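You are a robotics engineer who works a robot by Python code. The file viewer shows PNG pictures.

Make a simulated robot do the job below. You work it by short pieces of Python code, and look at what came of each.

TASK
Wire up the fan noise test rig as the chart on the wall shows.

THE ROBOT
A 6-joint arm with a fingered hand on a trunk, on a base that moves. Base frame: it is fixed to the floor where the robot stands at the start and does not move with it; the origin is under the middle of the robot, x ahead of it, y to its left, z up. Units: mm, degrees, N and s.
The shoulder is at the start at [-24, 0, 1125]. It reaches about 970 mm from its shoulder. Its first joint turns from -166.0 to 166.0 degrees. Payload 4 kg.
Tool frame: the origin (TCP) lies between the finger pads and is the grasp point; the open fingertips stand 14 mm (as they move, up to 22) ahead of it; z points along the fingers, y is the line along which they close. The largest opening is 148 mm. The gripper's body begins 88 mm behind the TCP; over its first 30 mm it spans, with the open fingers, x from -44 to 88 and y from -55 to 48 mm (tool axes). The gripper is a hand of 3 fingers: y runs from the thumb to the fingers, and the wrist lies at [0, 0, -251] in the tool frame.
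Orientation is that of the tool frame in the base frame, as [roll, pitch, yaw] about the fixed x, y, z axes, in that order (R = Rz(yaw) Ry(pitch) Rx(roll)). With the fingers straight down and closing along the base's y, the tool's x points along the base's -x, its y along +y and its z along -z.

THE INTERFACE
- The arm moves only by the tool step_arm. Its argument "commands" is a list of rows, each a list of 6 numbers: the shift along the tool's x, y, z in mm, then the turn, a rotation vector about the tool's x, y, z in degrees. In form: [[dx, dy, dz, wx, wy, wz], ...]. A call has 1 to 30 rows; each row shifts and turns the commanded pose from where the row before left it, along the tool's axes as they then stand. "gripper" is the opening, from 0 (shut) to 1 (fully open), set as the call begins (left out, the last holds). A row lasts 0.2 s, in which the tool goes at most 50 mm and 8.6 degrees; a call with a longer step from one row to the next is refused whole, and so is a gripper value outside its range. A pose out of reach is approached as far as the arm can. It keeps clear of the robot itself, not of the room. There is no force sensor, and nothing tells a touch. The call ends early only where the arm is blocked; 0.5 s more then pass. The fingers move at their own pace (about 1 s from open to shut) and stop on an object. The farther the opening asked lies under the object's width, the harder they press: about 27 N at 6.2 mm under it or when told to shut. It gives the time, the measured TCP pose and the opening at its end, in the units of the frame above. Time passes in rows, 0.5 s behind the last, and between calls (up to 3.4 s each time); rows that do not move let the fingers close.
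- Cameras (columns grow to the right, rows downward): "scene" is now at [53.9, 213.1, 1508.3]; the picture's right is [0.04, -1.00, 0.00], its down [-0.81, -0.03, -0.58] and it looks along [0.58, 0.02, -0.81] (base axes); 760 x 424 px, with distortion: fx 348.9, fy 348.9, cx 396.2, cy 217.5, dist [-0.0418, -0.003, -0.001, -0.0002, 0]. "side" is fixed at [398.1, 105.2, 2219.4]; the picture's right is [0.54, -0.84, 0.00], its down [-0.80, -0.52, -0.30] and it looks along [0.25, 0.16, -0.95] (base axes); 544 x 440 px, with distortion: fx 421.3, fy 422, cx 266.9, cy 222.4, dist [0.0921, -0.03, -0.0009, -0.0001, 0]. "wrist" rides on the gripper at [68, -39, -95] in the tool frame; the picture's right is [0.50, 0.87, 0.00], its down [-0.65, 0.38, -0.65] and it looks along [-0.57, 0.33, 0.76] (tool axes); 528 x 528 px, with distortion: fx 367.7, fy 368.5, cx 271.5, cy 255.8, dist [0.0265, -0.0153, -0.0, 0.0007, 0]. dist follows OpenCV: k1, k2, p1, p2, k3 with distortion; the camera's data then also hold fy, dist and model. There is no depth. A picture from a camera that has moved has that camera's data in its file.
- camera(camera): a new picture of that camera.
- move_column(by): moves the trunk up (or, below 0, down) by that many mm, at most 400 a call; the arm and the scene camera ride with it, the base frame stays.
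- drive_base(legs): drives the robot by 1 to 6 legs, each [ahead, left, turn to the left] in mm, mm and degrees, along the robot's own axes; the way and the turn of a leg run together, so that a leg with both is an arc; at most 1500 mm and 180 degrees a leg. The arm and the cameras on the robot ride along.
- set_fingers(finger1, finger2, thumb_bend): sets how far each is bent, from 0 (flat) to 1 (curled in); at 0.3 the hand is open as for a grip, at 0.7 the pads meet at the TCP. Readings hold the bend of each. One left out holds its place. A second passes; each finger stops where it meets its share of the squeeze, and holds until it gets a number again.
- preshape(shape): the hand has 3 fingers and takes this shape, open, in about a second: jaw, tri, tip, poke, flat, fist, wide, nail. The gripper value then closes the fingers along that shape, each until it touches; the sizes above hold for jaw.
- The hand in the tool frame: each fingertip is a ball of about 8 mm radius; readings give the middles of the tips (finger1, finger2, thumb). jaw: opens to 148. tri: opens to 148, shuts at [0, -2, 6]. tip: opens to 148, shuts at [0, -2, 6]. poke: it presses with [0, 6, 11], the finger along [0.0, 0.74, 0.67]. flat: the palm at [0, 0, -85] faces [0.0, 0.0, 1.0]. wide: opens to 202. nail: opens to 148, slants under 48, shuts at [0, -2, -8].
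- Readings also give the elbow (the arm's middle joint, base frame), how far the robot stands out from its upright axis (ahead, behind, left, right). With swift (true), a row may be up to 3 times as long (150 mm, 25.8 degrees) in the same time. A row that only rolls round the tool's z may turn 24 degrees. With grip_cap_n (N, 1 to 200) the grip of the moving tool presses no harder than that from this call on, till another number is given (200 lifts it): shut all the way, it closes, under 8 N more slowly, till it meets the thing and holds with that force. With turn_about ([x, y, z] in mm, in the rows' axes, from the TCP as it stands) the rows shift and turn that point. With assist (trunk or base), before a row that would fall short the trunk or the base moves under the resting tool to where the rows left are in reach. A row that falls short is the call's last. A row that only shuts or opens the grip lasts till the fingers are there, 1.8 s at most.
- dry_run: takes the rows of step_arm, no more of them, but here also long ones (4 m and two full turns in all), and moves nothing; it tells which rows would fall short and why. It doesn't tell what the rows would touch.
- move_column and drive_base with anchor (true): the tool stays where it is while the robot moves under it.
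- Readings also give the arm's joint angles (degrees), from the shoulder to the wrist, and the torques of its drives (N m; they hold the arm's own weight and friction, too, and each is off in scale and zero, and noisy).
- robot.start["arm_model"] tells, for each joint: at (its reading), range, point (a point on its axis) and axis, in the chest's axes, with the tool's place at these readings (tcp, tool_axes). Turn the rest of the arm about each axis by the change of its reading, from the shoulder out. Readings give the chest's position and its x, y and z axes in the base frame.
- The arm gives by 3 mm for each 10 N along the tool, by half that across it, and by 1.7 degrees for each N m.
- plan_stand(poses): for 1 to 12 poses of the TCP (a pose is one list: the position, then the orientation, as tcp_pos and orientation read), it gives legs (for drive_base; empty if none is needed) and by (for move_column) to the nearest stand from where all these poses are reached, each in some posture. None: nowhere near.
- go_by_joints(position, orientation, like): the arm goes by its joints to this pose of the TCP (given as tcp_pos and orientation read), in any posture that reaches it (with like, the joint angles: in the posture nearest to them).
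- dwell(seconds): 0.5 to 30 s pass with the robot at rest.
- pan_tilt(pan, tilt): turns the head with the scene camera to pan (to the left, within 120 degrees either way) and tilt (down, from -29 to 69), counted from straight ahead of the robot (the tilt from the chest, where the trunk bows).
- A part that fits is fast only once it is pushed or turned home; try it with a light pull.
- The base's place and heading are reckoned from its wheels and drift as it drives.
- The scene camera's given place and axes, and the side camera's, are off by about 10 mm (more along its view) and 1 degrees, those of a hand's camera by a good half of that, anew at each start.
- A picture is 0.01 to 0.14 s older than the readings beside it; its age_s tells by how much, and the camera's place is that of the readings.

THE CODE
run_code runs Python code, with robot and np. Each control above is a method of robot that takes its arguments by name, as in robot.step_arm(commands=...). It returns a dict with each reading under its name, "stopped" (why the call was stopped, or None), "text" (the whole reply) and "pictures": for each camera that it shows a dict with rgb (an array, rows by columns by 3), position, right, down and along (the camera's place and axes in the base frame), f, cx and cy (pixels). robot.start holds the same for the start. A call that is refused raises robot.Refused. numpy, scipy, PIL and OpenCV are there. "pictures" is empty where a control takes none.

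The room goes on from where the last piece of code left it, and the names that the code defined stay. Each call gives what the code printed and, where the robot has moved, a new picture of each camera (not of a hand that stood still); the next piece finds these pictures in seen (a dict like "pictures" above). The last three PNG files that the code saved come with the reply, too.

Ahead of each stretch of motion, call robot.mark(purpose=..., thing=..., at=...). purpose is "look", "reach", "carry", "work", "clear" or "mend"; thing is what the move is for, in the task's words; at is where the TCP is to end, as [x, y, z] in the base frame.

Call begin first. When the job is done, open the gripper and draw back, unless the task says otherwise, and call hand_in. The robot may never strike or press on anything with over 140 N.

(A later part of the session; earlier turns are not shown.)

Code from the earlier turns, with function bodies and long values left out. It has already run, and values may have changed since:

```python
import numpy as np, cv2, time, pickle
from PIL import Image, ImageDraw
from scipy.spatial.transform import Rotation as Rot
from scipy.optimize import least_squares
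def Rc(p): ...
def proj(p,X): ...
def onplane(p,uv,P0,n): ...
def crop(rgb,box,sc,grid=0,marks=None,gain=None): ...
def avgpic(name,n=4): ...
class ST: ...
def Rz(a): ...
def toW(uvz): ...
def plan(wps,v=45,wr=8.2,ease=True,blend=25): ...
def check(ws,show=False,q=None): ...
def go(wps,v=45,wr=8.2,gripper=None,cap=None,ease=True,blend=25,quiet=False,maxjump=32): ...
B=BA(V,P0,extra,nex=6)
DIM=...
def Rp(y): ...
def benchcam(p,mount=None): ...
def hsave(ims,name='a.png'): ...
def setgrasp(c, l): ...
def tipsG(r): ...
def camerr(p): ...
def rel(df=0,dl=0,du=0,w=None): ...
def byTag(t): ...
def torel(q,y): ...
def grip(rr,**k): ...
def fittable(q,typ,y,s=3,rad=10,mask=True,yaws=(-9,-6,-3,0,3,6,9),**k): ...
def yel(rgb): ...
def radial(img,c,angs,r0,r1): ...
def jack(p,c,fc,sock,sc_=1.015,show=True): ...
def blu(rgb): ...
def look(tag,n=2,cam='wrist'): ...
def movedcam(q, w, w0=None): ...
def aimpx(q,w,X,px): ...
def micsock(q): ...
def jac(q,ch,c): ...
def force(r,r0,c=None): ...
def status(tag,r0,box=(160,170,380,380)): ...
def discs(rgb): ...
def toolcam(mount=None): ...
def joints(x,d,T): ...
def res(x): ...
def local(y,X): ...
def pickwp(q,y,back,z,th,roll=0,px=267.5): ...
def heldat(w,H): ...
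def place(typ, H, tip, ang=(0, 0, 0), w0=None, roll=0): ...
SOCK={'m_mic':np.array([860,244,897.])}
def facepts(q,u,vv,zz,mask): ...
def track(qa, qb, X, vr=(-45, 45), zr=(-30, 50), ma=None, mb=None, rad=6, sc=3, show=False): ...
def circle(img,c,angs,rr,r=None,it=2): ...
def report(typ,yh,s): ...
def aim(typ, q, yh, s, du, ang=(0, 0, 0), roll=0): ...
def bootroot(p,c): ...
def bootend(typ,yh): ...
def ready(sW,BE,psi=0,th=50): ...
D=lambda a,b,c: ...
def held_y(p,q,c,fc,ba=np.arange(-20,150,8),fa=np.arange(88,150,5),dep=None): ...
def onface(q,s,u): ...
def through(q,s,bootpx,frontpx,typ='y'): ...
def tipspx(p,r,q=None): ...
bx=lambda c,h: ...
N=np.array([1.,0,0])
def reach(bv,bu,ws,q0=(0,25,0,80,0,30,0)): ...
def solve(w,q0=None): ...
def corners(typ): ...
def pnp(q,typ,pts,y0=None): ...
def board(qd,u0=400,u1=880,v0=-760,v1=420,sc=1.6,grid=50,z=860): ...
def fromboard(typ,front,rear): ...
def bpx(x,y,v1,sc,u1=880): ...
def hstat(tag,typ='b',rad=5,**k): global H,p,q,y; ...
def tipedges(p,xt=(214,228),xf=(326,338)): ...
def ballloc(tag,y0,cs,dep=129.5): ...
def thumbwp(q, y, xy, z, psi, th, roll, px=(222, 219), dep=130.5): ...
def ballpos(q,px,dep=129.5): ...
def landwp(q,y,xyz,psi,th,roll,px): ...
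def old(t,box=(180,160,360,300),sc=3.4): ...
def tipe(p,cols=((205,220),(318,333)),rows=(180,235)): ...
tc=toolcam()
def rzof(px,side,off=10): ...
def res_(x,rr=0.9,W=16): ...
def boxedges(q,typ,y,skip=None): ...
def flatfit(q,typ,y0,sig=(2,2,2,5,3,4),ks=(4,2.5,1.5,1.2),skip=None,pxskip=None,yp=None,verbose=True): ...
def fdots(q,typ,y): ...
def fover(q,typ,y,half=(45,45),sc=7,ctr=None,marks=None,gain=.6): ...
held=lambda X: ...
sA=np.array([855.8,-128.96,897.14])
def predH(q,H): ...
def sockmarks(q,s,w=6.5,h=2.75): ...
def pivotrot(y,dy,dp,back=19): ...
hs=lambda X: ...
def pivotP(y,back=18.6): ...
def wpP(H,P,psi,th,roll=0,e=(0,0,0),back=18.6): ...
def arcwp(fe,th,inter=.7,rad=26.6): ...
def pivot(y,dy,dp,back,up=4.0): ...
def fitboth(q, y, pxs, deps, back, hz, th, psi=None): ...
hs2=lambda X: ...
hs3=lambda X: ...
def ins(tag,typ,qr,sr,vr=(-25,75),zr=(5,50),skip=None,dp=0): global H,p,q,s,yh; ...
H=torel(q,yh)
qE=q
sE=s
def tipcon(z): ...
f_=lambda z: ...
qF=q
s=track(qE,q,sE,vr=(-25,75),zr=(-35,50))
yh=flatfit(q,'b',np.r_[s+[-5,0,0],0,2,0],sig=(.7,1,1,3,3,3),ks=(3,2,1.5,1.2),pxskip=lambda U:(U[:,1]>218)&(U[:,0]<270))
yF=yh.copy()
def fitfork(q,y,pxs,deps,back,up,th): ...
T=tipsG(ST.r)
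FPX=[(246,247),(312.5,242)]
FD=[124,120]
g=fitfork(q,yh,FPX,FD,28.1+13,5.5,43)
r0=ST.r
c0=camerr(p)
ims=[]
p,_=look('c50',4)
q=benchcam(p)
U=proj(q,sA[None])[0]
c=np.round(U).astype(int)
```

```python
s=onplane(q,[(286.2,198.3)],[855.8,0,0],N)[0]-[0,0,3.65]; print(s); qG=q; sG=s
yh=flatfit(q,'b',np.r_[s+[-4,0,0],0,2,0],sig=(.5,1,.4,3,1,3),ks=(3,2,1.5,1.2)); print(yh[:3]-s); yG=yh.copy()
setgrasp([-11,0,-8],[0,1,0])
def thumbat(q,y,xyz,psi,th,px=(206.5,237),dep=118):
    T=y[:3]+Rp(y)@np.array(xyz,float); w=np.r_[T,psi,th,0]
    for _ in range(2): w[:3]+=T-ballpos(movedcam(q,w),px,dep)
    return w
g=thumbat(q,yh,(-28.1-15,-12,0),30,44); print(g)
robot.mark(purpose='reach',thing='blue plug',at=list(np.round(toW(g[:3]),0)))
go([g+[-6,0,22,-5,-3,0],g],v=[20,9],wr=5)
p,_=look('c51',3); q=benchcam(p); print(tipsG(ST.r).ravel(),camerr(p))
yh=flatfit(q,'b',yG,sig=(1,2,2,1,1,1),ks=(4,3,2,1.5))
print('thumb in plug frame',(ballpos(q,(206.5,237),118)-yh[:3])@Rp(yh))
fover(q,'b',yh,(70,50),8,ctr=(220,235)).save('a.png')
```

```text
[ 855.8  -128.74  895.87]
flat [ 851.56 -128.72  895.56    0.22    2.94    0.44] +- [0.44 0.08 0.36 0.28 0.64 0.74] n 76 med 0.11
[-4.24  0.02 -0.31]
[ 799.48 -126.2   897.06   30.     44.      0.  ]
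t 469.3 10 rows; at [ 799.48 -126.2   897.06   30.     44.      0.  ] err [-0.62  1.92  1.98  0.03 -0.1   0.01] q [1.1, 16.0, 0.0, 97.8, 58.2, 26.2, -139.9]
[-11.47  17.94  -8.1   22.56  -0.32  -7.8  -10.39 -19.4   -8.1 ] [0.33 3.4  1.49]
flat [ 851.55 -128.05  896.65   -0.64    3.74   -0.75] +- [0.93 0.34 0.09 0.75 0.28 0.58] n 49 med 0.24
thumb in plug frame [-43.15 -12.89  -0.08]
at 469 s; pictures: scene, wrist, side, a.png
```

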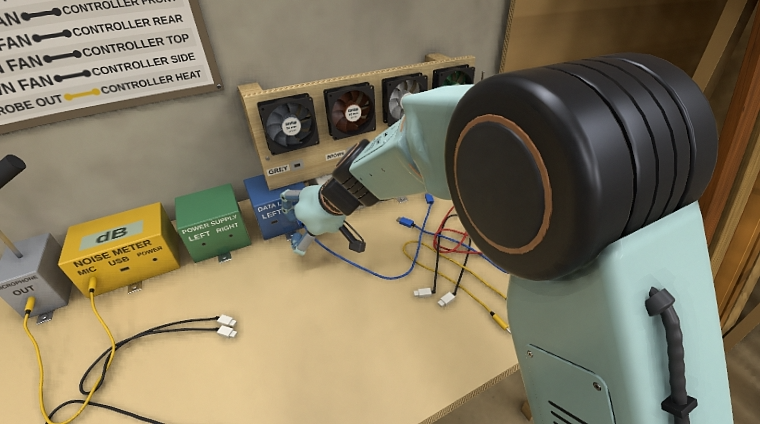

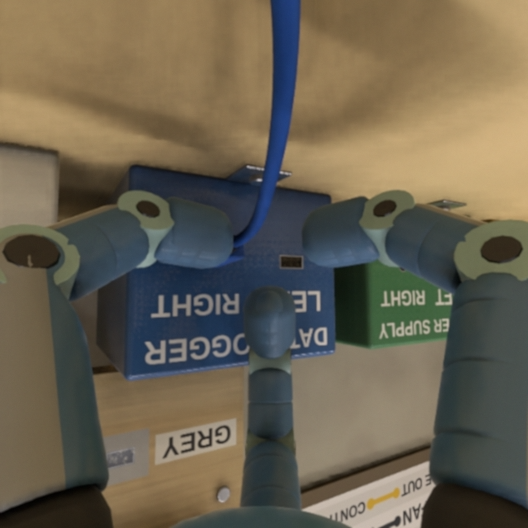

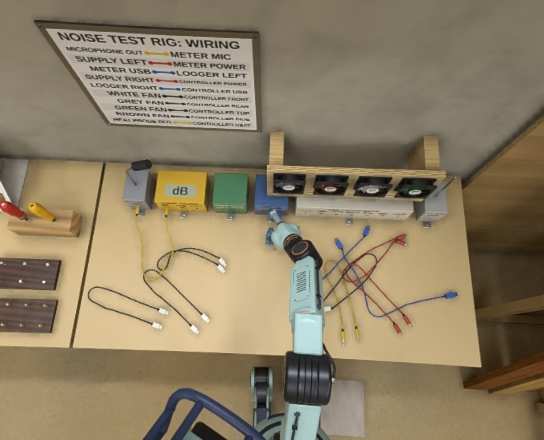

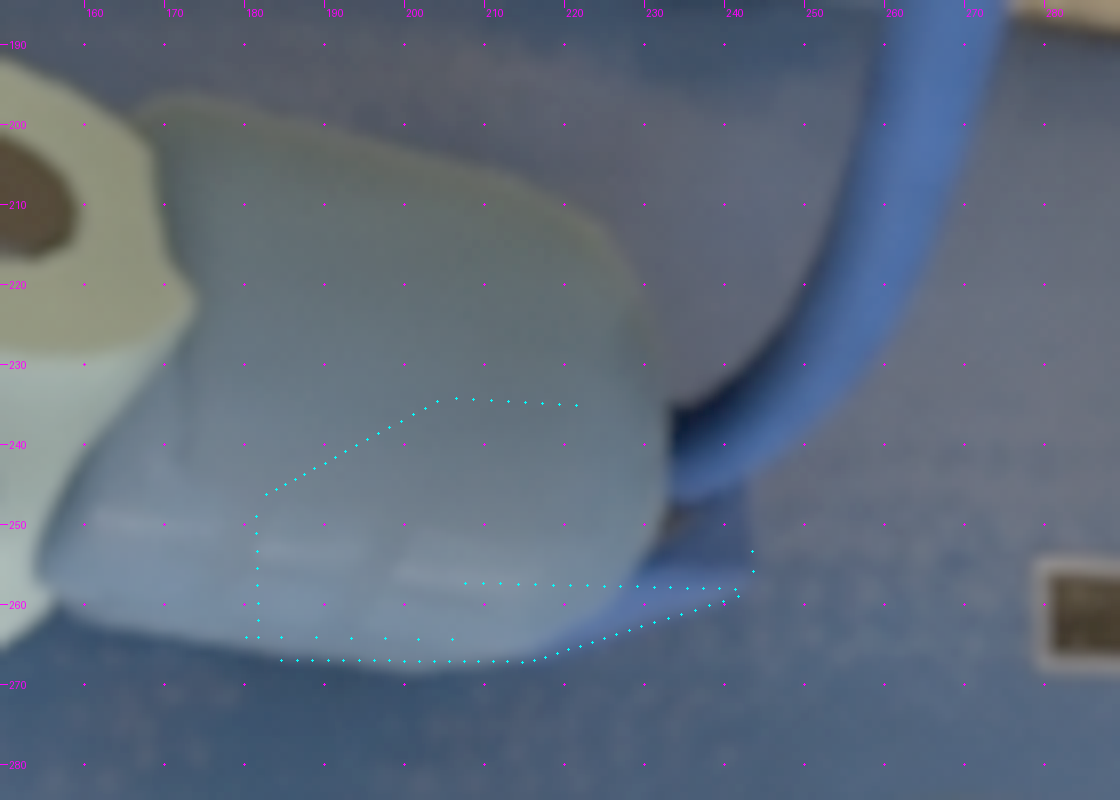

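```python
r0=ST.r; c0=camerr(p); yG2=yh.copy()
robot.mark(purpose='work',thing='blue plug into LOGGER RIGHT',at=list(np.round(toW(ST.w[:3]+[16,2.5,0]),0)))
ims=[]
for k,d in enumerate(([[5,2.3,0.2],[11,2.6,-0.2]],[[5,0.3,-0.8]])):
    w0=ST.w.copy(); go([w0+np.r_[x,0,0,0] for x in d],v=2.5,blend=2)
    p,_=look('c52_%d'%k,2); q=benchcam(p); F=force(ST.r,r0)[0]; print(tipsG(ST.r)[2],camerr(p)-c0,F)
    ims.append(fover(q,'b',np.r_[yG2[:3],0,3,0],(60,45),7,ctr=(225,240)))
    if F[0]>20: break
hsave(ims,'a.png')
```

```text
t 470.9 7 rows; at [ 810.48 -123.6   896.86   30.     44.      0.  ] err [-3.92  2.56  1.89 -0.17 -0.18  0.07] q [0.7, 17.2, 0.0, 95.8, 56.3, 26.3, -137.4]
[-10.93 -19.33  -9.1 ] [-3.36 -0.52  0.7 ] [7.19 0.84 1.3 ]
t 472.0 4 rows; at [ 815.48 -123.3   896.06   30.     44.      0.  ] err [-8.05  2.46  0.63 -0.37 -0.34  0.19] q [0.6, 17.7, 0.0, 95.2, 55.6, 26.2, -136.4]
[-10.93 -19.33  -9.1 ] [-7.78 -0.23  0.2 ] [14.18  2.76  2.4 ]
at 472 s; pictures: scene, wrist, side, a.png
```

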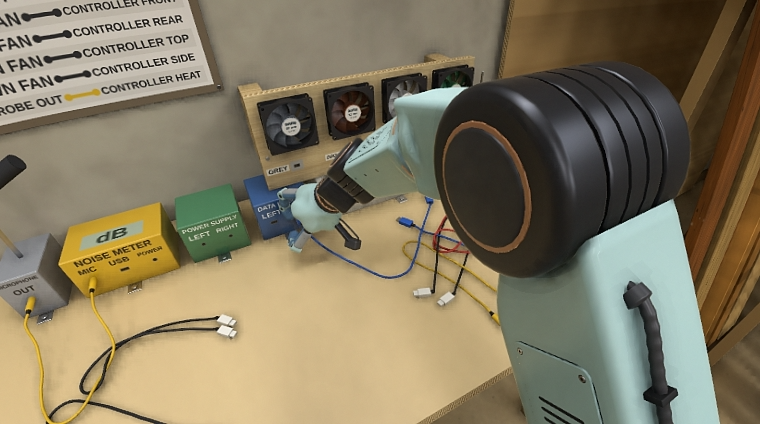

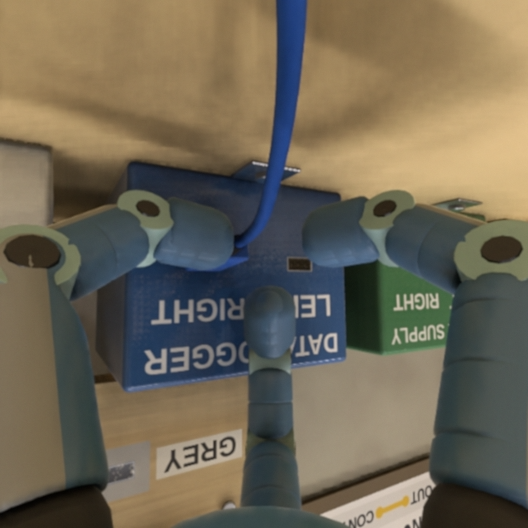

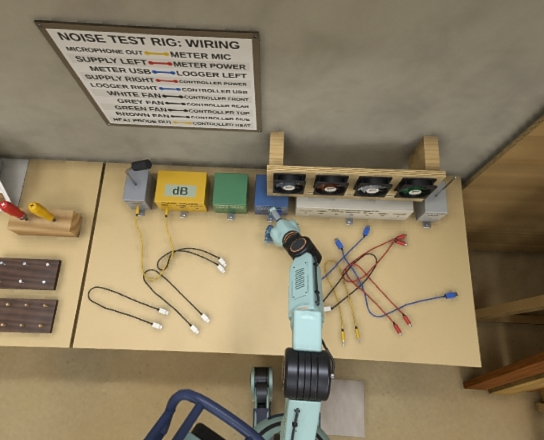

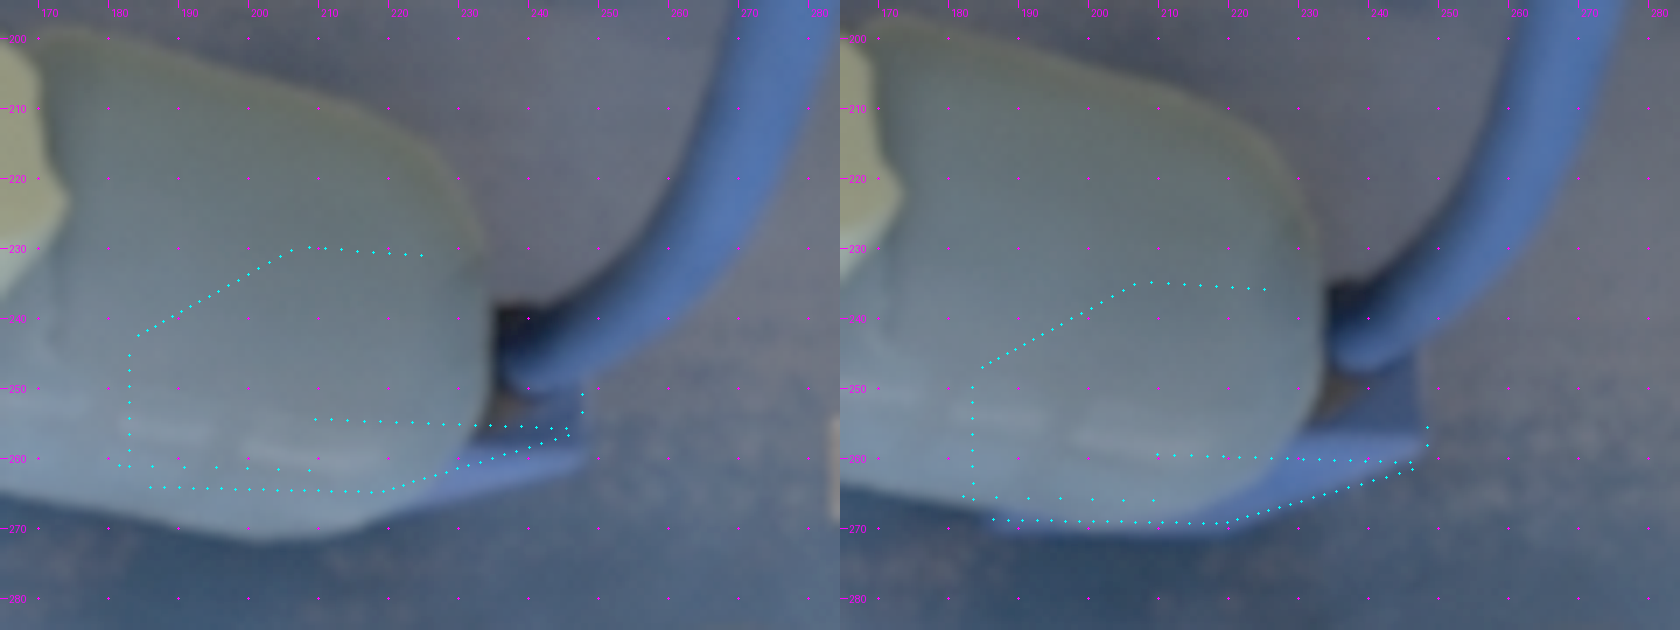

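```python
go([ST.w+[4.5,0,1.2,0,0,0]],v=2.2)
p,_=look('c53',2); q=benchcam(p); F=force(ST.r,r0); print(tipsG(ST.r).ravel(),camerr(p)-c0,F, q['position'])
print(np.array(ST.r['joint torques'])-r0['joint torques'])
fover(q,'b',np.r_[yG2[:3],0,3,0],(70,45),8,ctr=(225,240)).save('a.png')
```

```text
t 473.3 4 rows; at [ 819.98 -123.3   897.26   30.     44.      0.  ] err [-11.02   1.82   1.87  -0.67  -0.49   0.32] q [0.6, 17.8, 0.0, 94.7, 54.4, 26.4, -134.9]
[-11.47  17.94  -8.1   22.56  -0.32  -7.8   -9.83 -18.23  -9.7 ] [-10.4  -1.    1.5] (array([23.3 ,  3.14,  3.09]), array([-1.05,  0.35, -0.43, -0.17,  0.09, -0.35])) [ 706.68 -179.03  912.23]
[-1.81 -2.78  0.25 -9.92  1.44 -3.11 -0.45]
at 473 s; pictures: scene, wrist, side, a.png
```

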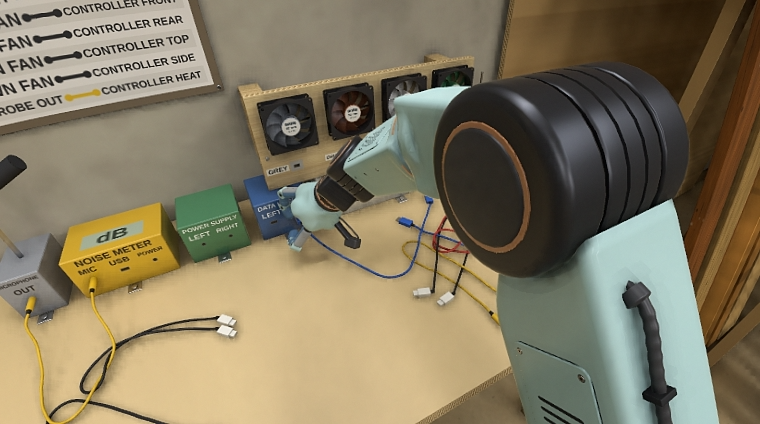

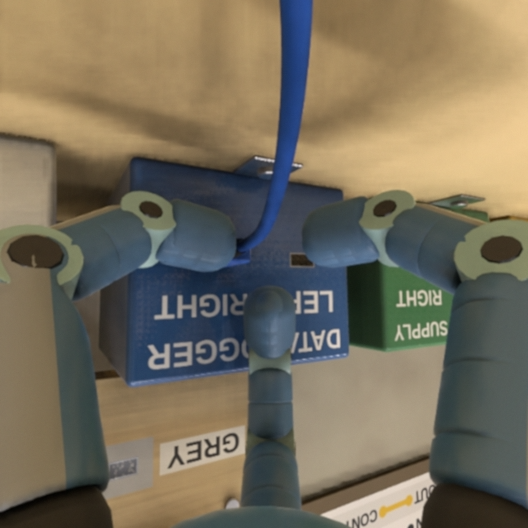

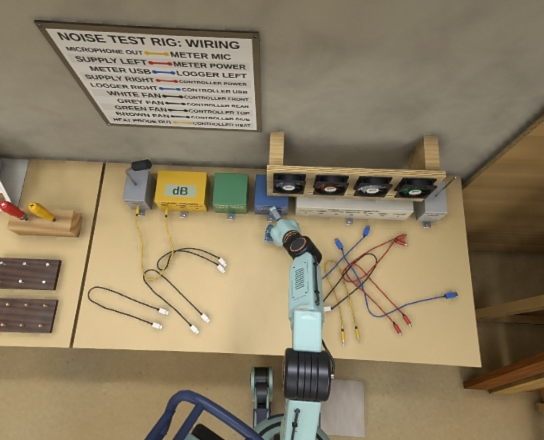

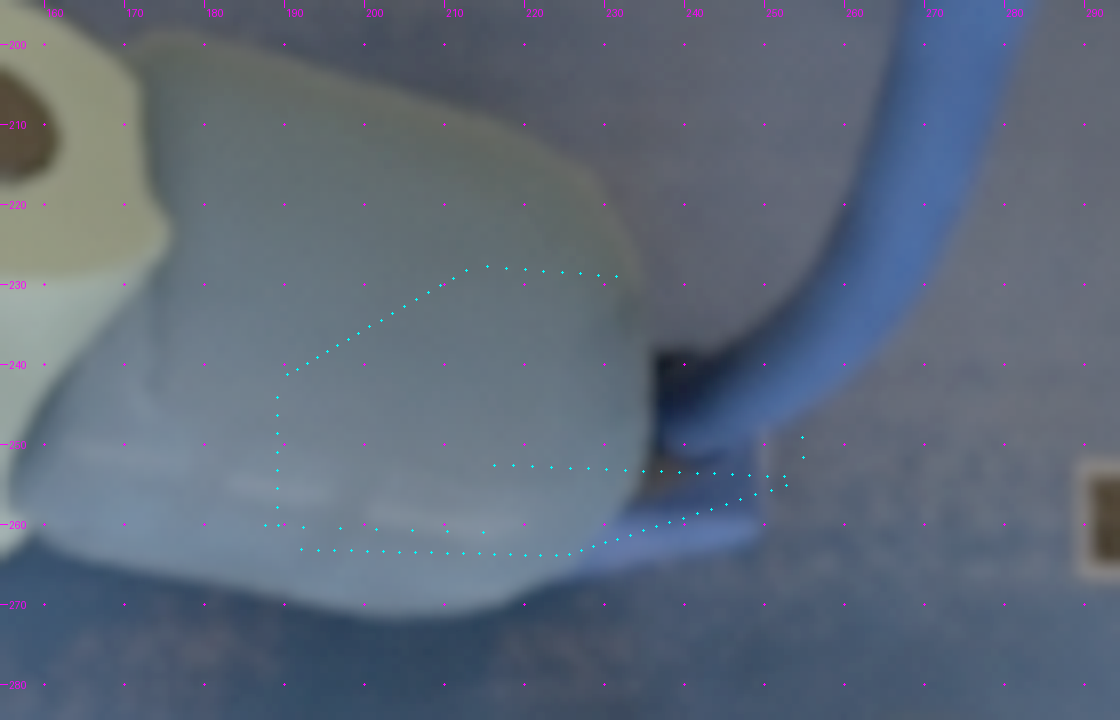

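```python
robot.mark(purpose='clear',thing='blue plug',at=list(np.round(toW([797,-140,965]),0)))
w0=ST.w.copy()
go([w0+[-20,-2,0,0,0,0],[797,-132,925,20,38,0],[797,-142,965,0,24,0]],v=[10,18,22],wr=5)
p,_=look('c54',4); q=benchcam(p)
U=proj(q,sA[None])[0]; print(U)
c=np.round(U).astype(int)
hsave([crop(p['rgb'],(c[0]-35,c[1]-65,c[0]+35,c[1]+20),10,grid=10,gain=.5),crop(byTag('c50')['pics']['wrist']['rgb'],(251,130,321,215),10,grid=10,gain=.5)],'a.png'); print(q['position'])
```

```text
t 475.8 11 rows; at [ 797. -142.  965.    0.   24.    0.] err [-1.09  2.47  1.41  0.33  0.09 -0.  ] q [-6.6, 17.2, 0.0, 76.1, -4.2, 50.1, -53.6]
[286.04 183.05]
[ 689.12 -138.55 1017.79]
at 476 s; pictures: scene, wrist, side, a.png
```

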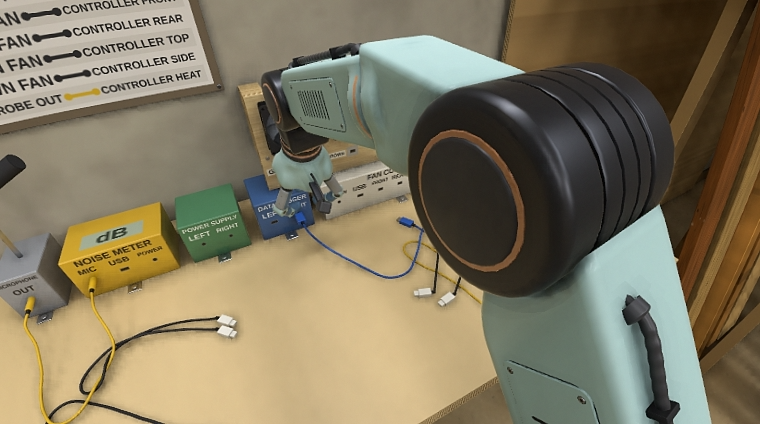

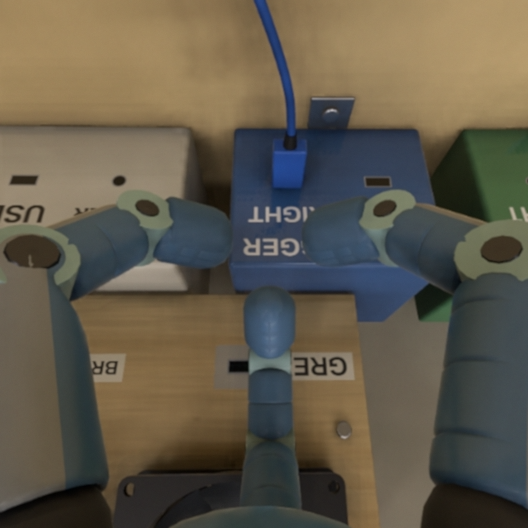

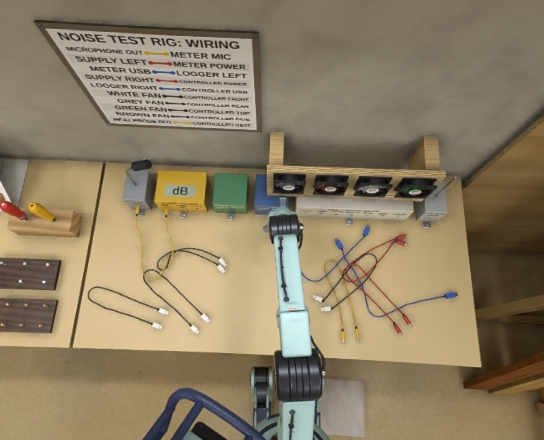

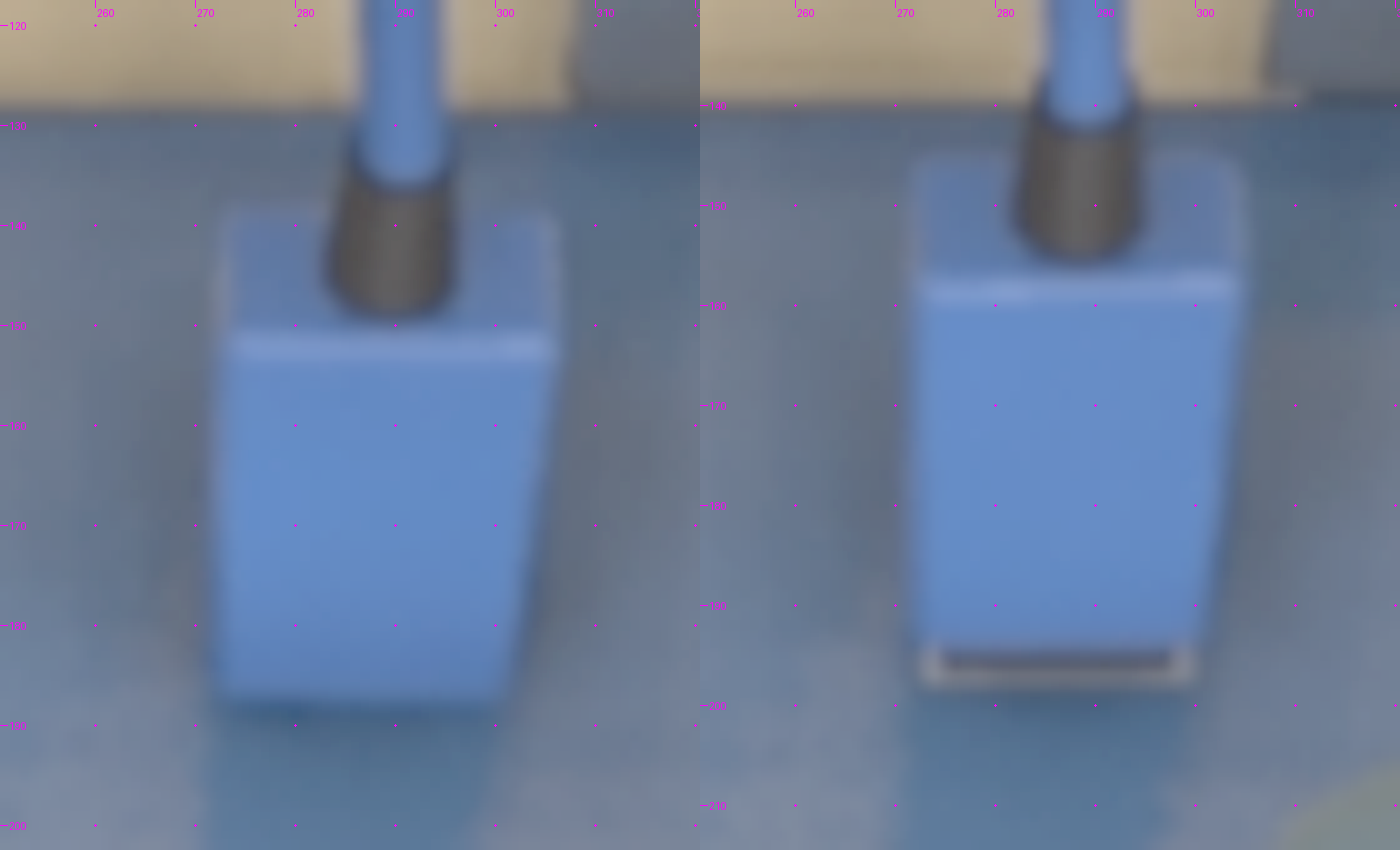

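```python
qd=benchcam(avgpic('side'),B['mount']['side'])
board(qd,420,880,-760,-60,2.6).save('a.png')
ps=avgpic('scene',2); Image.fromarray(ps['rgb']).resize((1520,848),Image.BICUBIC).save('b.png')
```

```text
at 476 s; pictures: a.png, b.png
```

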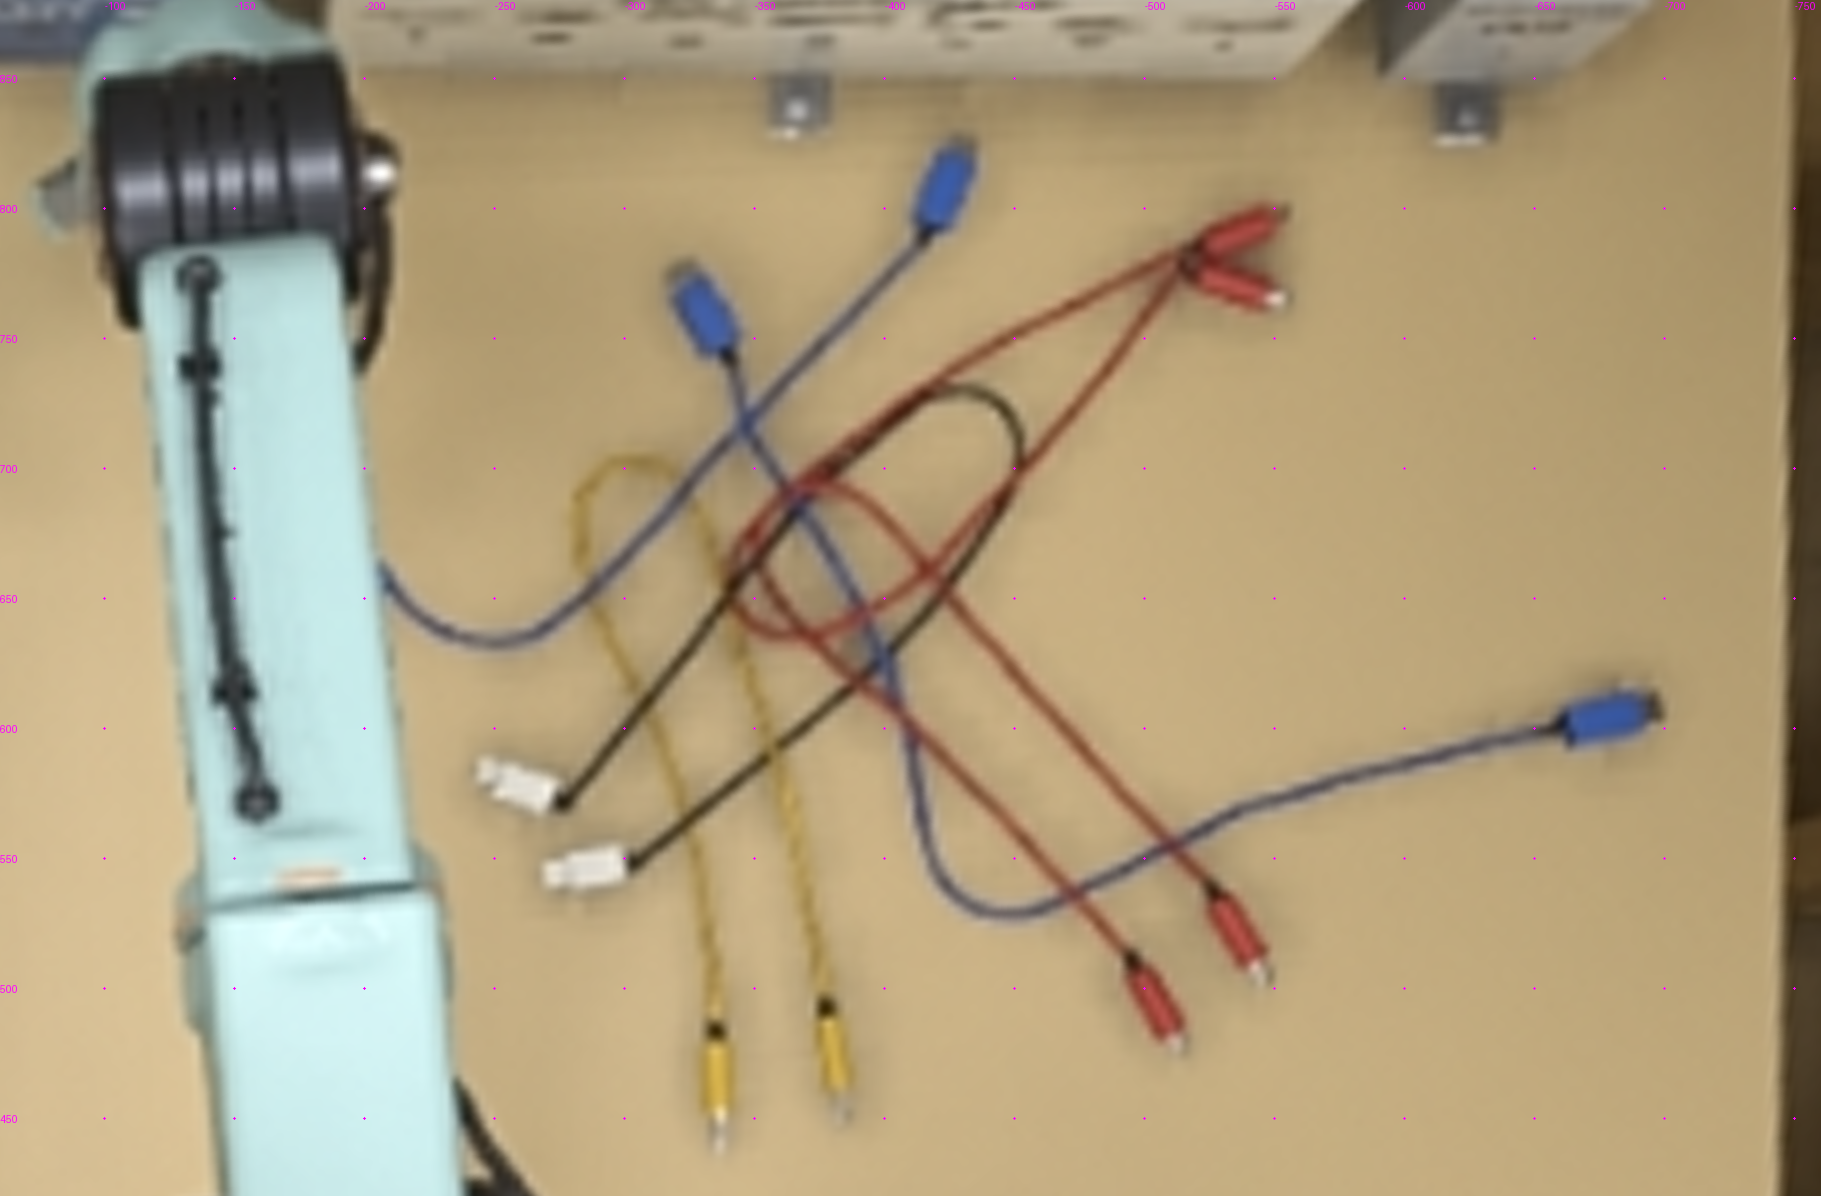

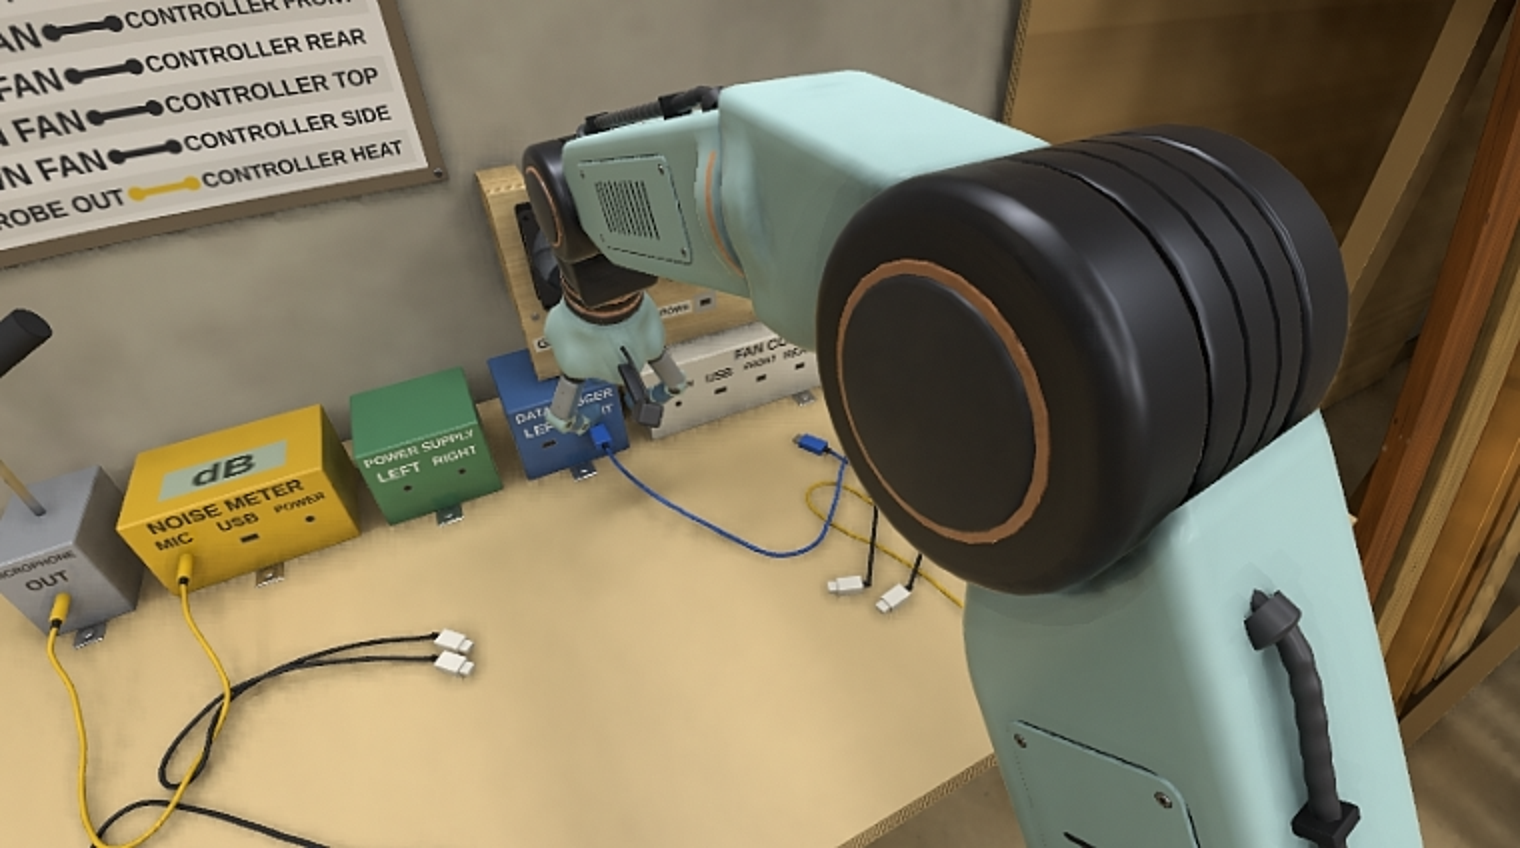

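```python
def gv(rr): return (2*rr-16)/148
def npx(rr): d=(rr-22.5)*2.75; return [(206.5-d,237),(328.5+d,236)]
def hoverwp(y,back,th,h=32,b=10,psi0=None):
    psi=y[3] if psi0 is None else psi0
    P=y[:3]-back*Rp(np.r_[0,0,0,y[3],0,0])[:,0]
    return rel(-b,0,0,np.r_[P[0]+1,P[1]-3,868+h,psi,th,0])
def tablefit(q,typ,y,rad=10):
    y=fittable(q,typ,y,mask=True,rad=rad,verbose=False)
    if DIM[typ]['kind']=='f':
        y[4:]=0; y=flatfit(q,typ,y,sig=(3,3,3,4,.5,1),ks=(3,2,1.5,1.2))
    return y
yb=fromboard('b',bpx(955,152,-60,2.6),bpx(932,222,-60,2.6)); print(yb)
h=hoverwp(yb,25,36); print(h)
robot.mark(purpose='reach',thing='blue plug',at=list(np.round(toW(yb[:3]),0)))
wps=[[780,-280,950,-10,31,0],h]
print(check(plan(wps,v=45,wr=7))[:2])
go(wps,v=45,wr=7,gripper=gv(21.5))
p,_=look('d1',3); q=benchcam(p); y=tablefit(q,'b',yb); print(tipsG(ST.r).ravel())
fover(q,'b',y,sc=7).save('a.png')
```

```text
[ 821.42 -427.27  862.05  -18.19    0.      0.  ]
[ 789.17 -419.35  900.    -18.19   36.      0.  ]
(np.float64(4.183524953535354e-13), np.float64(4.6040249637829405))
t 477.8 8 rows; at [ 789.17 -419.35  900.    -18.19   36.      0.  ] err [-1.21  2.03 -1.28  0.14 -0.06  0.08] q [21.0, 20.3, 0.0, 87.7, 14.4, 24.9, -73.6]
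flat [ 821.2  -430.4   859.76  -22.44    0.24   -0.53] +- [0.57 0.23 0.31 0.24 0.38 0.57] n 75 med 0.05
[-11.47  17.94  -8.1   20.92  -0.76  -8.4  -10.73 -17.59  -8.4 ]
at 478 s; pictures: scene, wrist, side, a.png
```

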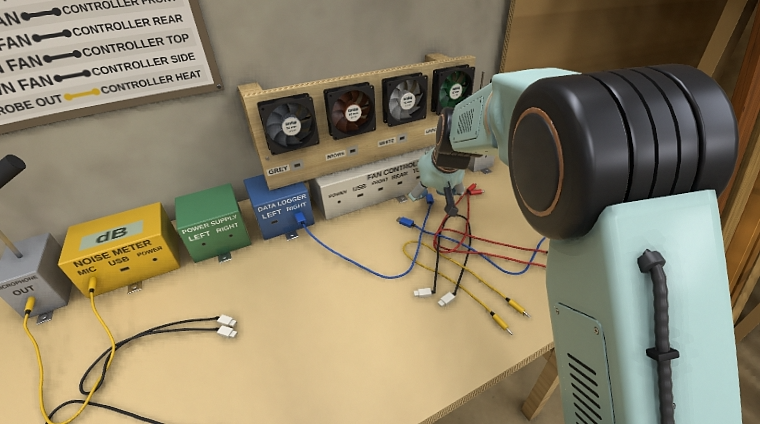

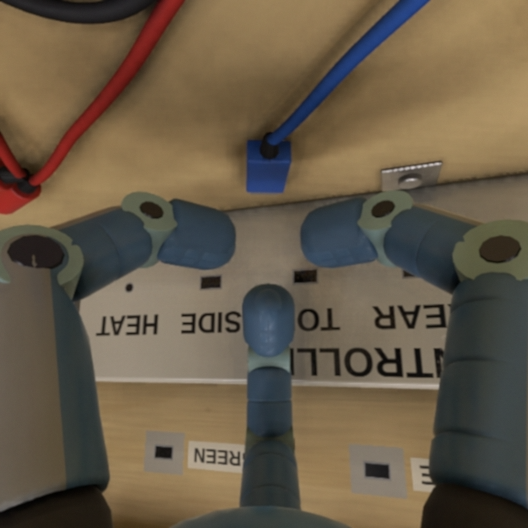

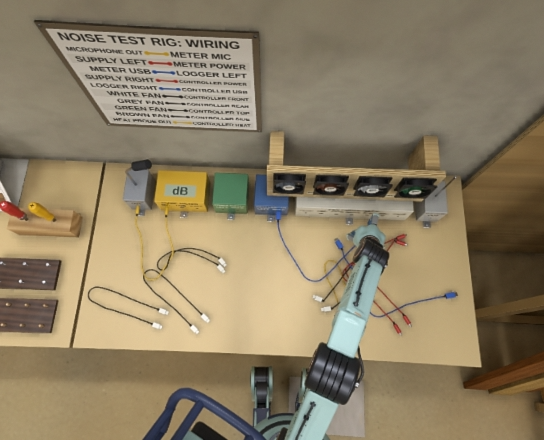

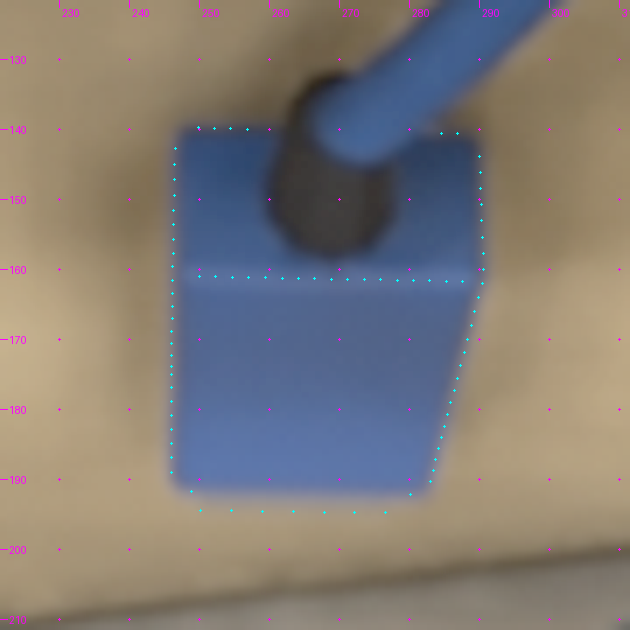

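```python
def predH(q,H):
    R=Rc(q)@H[0]; e=Rot.from_matrix(R).as_euler('ZYX',degrees=True); return np.r_[q['position']+Rc(q)@H[1],e[0],-e[1],e[2]]
def shiftfit(q,typ,y,rad=7,**k):
    # coarse image shift by edge energy, then the fine fit
    f=cv2.GaussianBlur(q['rgb'].astype(np.float32)**.8,(0,0),.8); gx=cv2.Sobel(f,cv2.CV_32F,1,0); gy=cv2.Sobel(f,cv2.CV_32F,0,1)
    E=[e for e in boxedges(q,typ,y,k.get('skip')) if e[2]==0]; X=np.array([e[0] for e in E]); T=np.array([e[1] for e in E]); R=Rp(y)
    U=proj(q,X@R.T+y[:3]); t=proj(q,(X+T*.5)@R.T+y[:3])-U; t/=np.linalg.norm(t,axis=1)[:,None]; n=np.c_[-t[:,1],t[:,0]]; best=(-1,0,0)
    for dx in np.arange(-rad,rad+.1):
        for dy in np.arange(-rad,rad+.1):
            I=np.clip(np.round(U+[dx,dy]).astype(int),0,527); g=np.linalg.norm(gx[I[:,1],I[:,0]]*n[:,:1]+gy[I[:,1],I[:,0]]*n[:,1:],axis=1); sc=np.sqrt(g).mean()
            if sc>best[0]: best=(sc,dx,dy)
    d=(y[:3]-14*R[:,0]-q['position'])@q['along']/368; y=y.copy(); y[:3]+=d*(best[1]*q['right']+best[2]*q['down'])
    return flatfit(q,typ,y,**k)
def land(tag,typ,y,back,th,rr=22.5,hz=7.0,cap=16,psi=None):
    global p,q
    g=fitboth(q,y,npx(rr),[117,117],back,hz,th,psi); 
    go([rel(-1,0,9,g),g],v=[14,5],wr=6,cap=cap)
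    p,_=look(tag,2); q=benchcam(p); y2=shiftfit(q,typ,y,sig=(2,3,3,3,.5,1),ks=(2.5,1.5,1.2))
    A=np.array([(ballpos(q,(px[0],px[1]+1.5),117)-y2[:3]+[0,0,DIM[typ]['H']/2])@Rz(y2[3]) for px in npx(rr)]); print('balls',A.ravel(),'edges',tipe(p))
    return y2,A,fover(q,typ,y2,(70,45),5,ctr=(267,235))
def shut(tag,typ,y,rr=14.5,cap=16,lift=14):
    global p,q,H,yh
    H=torel(q,y); grip(rr,grip_cap_n=cap)
    go([rel(0,0,lift)],v=7)
    p,_=look(tag,3); q=benchcam(p); L=DIM[typ]['L']
    yh=shiftfit(q,typ,predH(q,H),sig=(2,2,2,3,1.5,2),ks=(2.5,1.5,1.2),skip=lambda X:-L+1.6<X[0]<-3); H=torel(q,yh)
    print('tips',tipsG(ST.r).ravel(),'width',ST.r['width'],'theta_eff',ST.w[4]-yh[4],'pinch',(ballpos(q,(267.5,246),120)-yh[:3])@Rp(yh))
    return fover(q,typ,yh,(55,45),7,ctr=(267,235))
y2,A,im0=land('d2','b',y,24.5,36,21.5); ims=[im0]
if -26.8<A[:,0].mean()<-21 and abs(A[:,1].mean())<1.8:
    robot.mark(purpose='carry',thing='blue plug to CONTROLLER USB',at=list(np.round(toW([825,-269,903]),0)))
    ims.append(shut('d3','b',y2))
hsave(ims,'a.png')
```

```text
t 479.4 6 rows; at [ 801.17 -423.16  867.75  -22.63   36.     -0.08] err [-0.5   2.14  1.21  0.23 -0.21 -0.04] q [19.5, 24.1, 0.0, 86.2, 5.8, 22.2, -61.4]
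flat [ 820.51 -429.61  860.93  -22.35    0.54   -0.62] +- [0.38 0.17 0.11 0.21 0.19 0.47] n 88 med 0.06
balls [-23.52 -18.33   9.62 -23.48  18.72   9.59] edges [210.  207.9]
t 480.1 [ -8.73  15.08  -9.1   16.62  -0.01  -9.7   -8.1  -14.84  -9.5 ]
t 481.2 4 rows; at [ 801.17 -423.16  881.75  -22.63   36.     -0.08] err [-0.75  2.91 -0.58  0.08 -0.24  0.09] q [19.5, 23.2, 0.0, 85.5, 5.7, 23.8, -61.2]
flat [ 820.86 -427.26  875.88  -22.93    1.2     5.01] +- [0.5  0.24 0.14 0.33 0.22 0.5 ] n 62 med 0.14
tips [ -8.46  14.35  -9.5   10.64  -0.37 -11.3   -8.1  -14.84  -9.5 ] width 16.7 theta_eff 34.8041354782505 pinch [-20.62  -0.6    5.6 ]
at 481 s; pictures: scene, wrist, side, a.png
```

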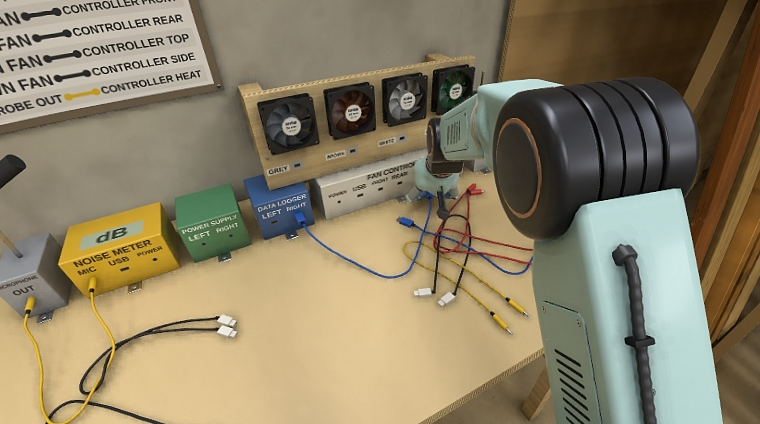

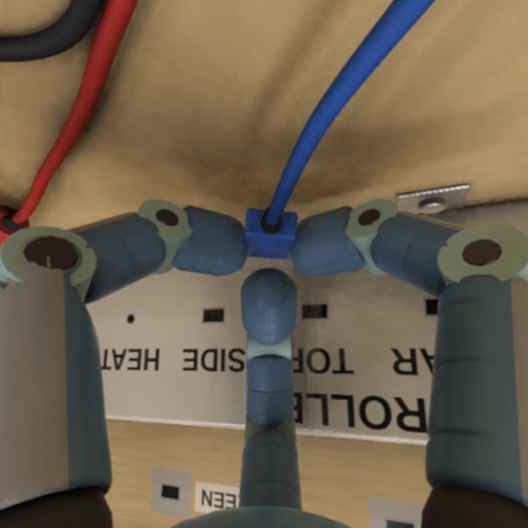

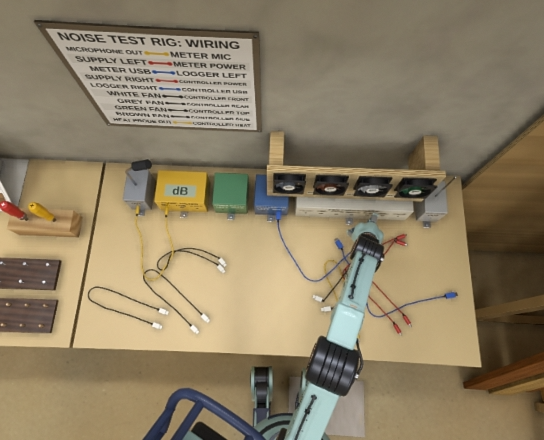

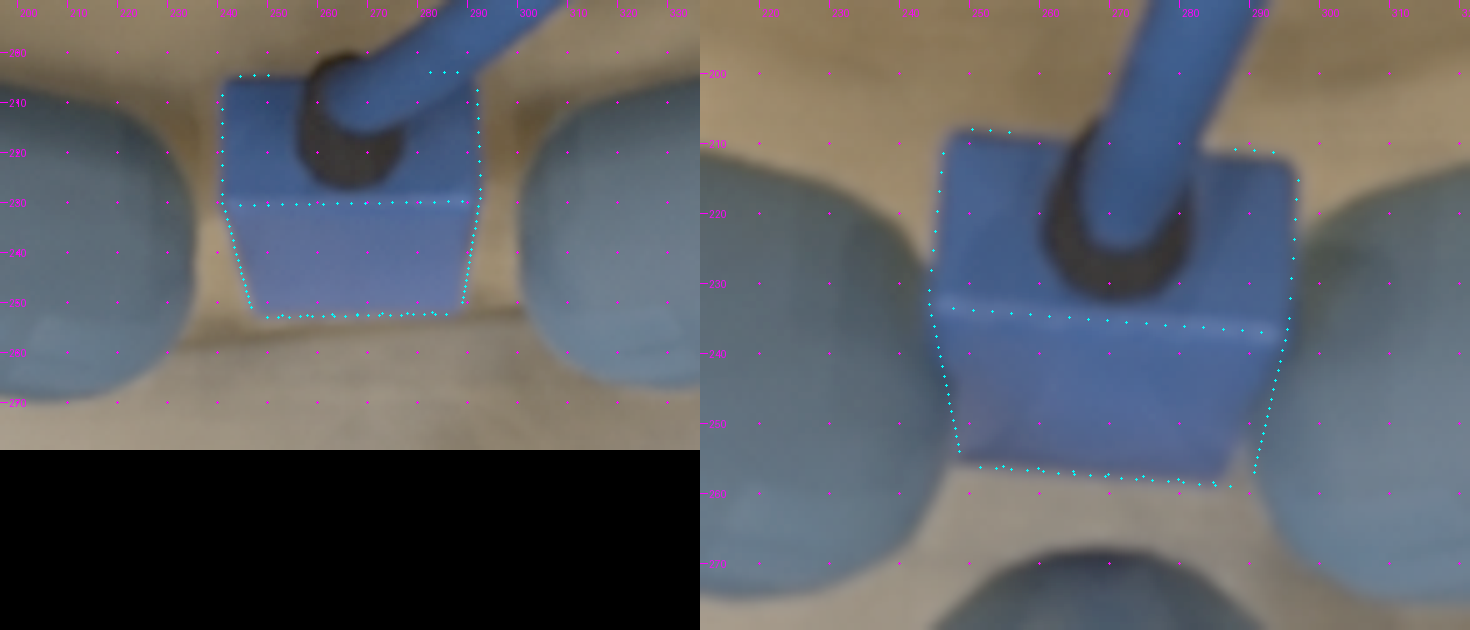

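```python
s0=np.array([854.3,-269,896.5]); print(SOCK['c_usb'])
w=aim('b',q,yh,s0+[0,0,-3],-24,ang=(0,1,0)); print(w)
wps=[rel(-8,0,14),w+[-8,-25,0,0,0,0],w]; print(check(plan(wps,v=[14,30,14],wr=5))[:2])
go(wps,v=[14,30,14],wr=5)
def heldfit(tag,typ,n=3,dp=0,sig=(.5,1,1,2,3,2),rad=4):
    global p,q,yh,H
    p,_=look(tag,n); q=benchcam(p); L=DIM[typ]['L']; yp=predH(q,H)
    yh=shiftfit(q,typ,pivot(yp,0,dp,L-5),rad=rad,sig=sig,ks=(2.5,1.5,1.2),skip=lambda X:-L+1.6<X[0]<-3,pxskip=lambda U:(np.hypot(U[:,0]-266,U[:,1]-301)<44)&(ST.r['bend'][1]>.85)); H=torel(q,yh)
    print('tips',tipsG(ST.r).ravel(),'theta_eff %.1f'%(ST.w[4]-yh[4]),'slip',yh[:3]-yp[:3])
heldfit('d4','b')
fover(q,'b',yh,(70,60),7,ctr=(267,245),marks=sockmarks(q,s0)).save('a.png')
```

```text
[ 854.3 -269.   896.5]
[ 801.48 -272.36  898.63    0.36   35.39   -5.09]
(np.float64(9.892054202506184e-12), np.float64(4.284877884027324))
t 483.7 10 rows; at [ 801.48 -272.36  898.63    0.36   35.39   -5.09] err [-1.27  2.12 -0.24  0.29 -0.13  0.08] q [7.0, 16.4, 0.0, 93.1, 6.2, 22.5, -75.0]
flat [ 823.78 -271.45  889.58    1.08    1.21   -6.62] +- [0.37 0.13 0.11 0.3  0.21 0.52] n 62 med 0.17
tips [-10.34  15.09  -7.9   10.64  -0.37 -11.3   -8.1  -14.84  -9.5 ] theta_eff 34.2 slip [-0.25 -0.99 -1.04]
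at 484 s; pictures: scene, wrist, side, a.png
```

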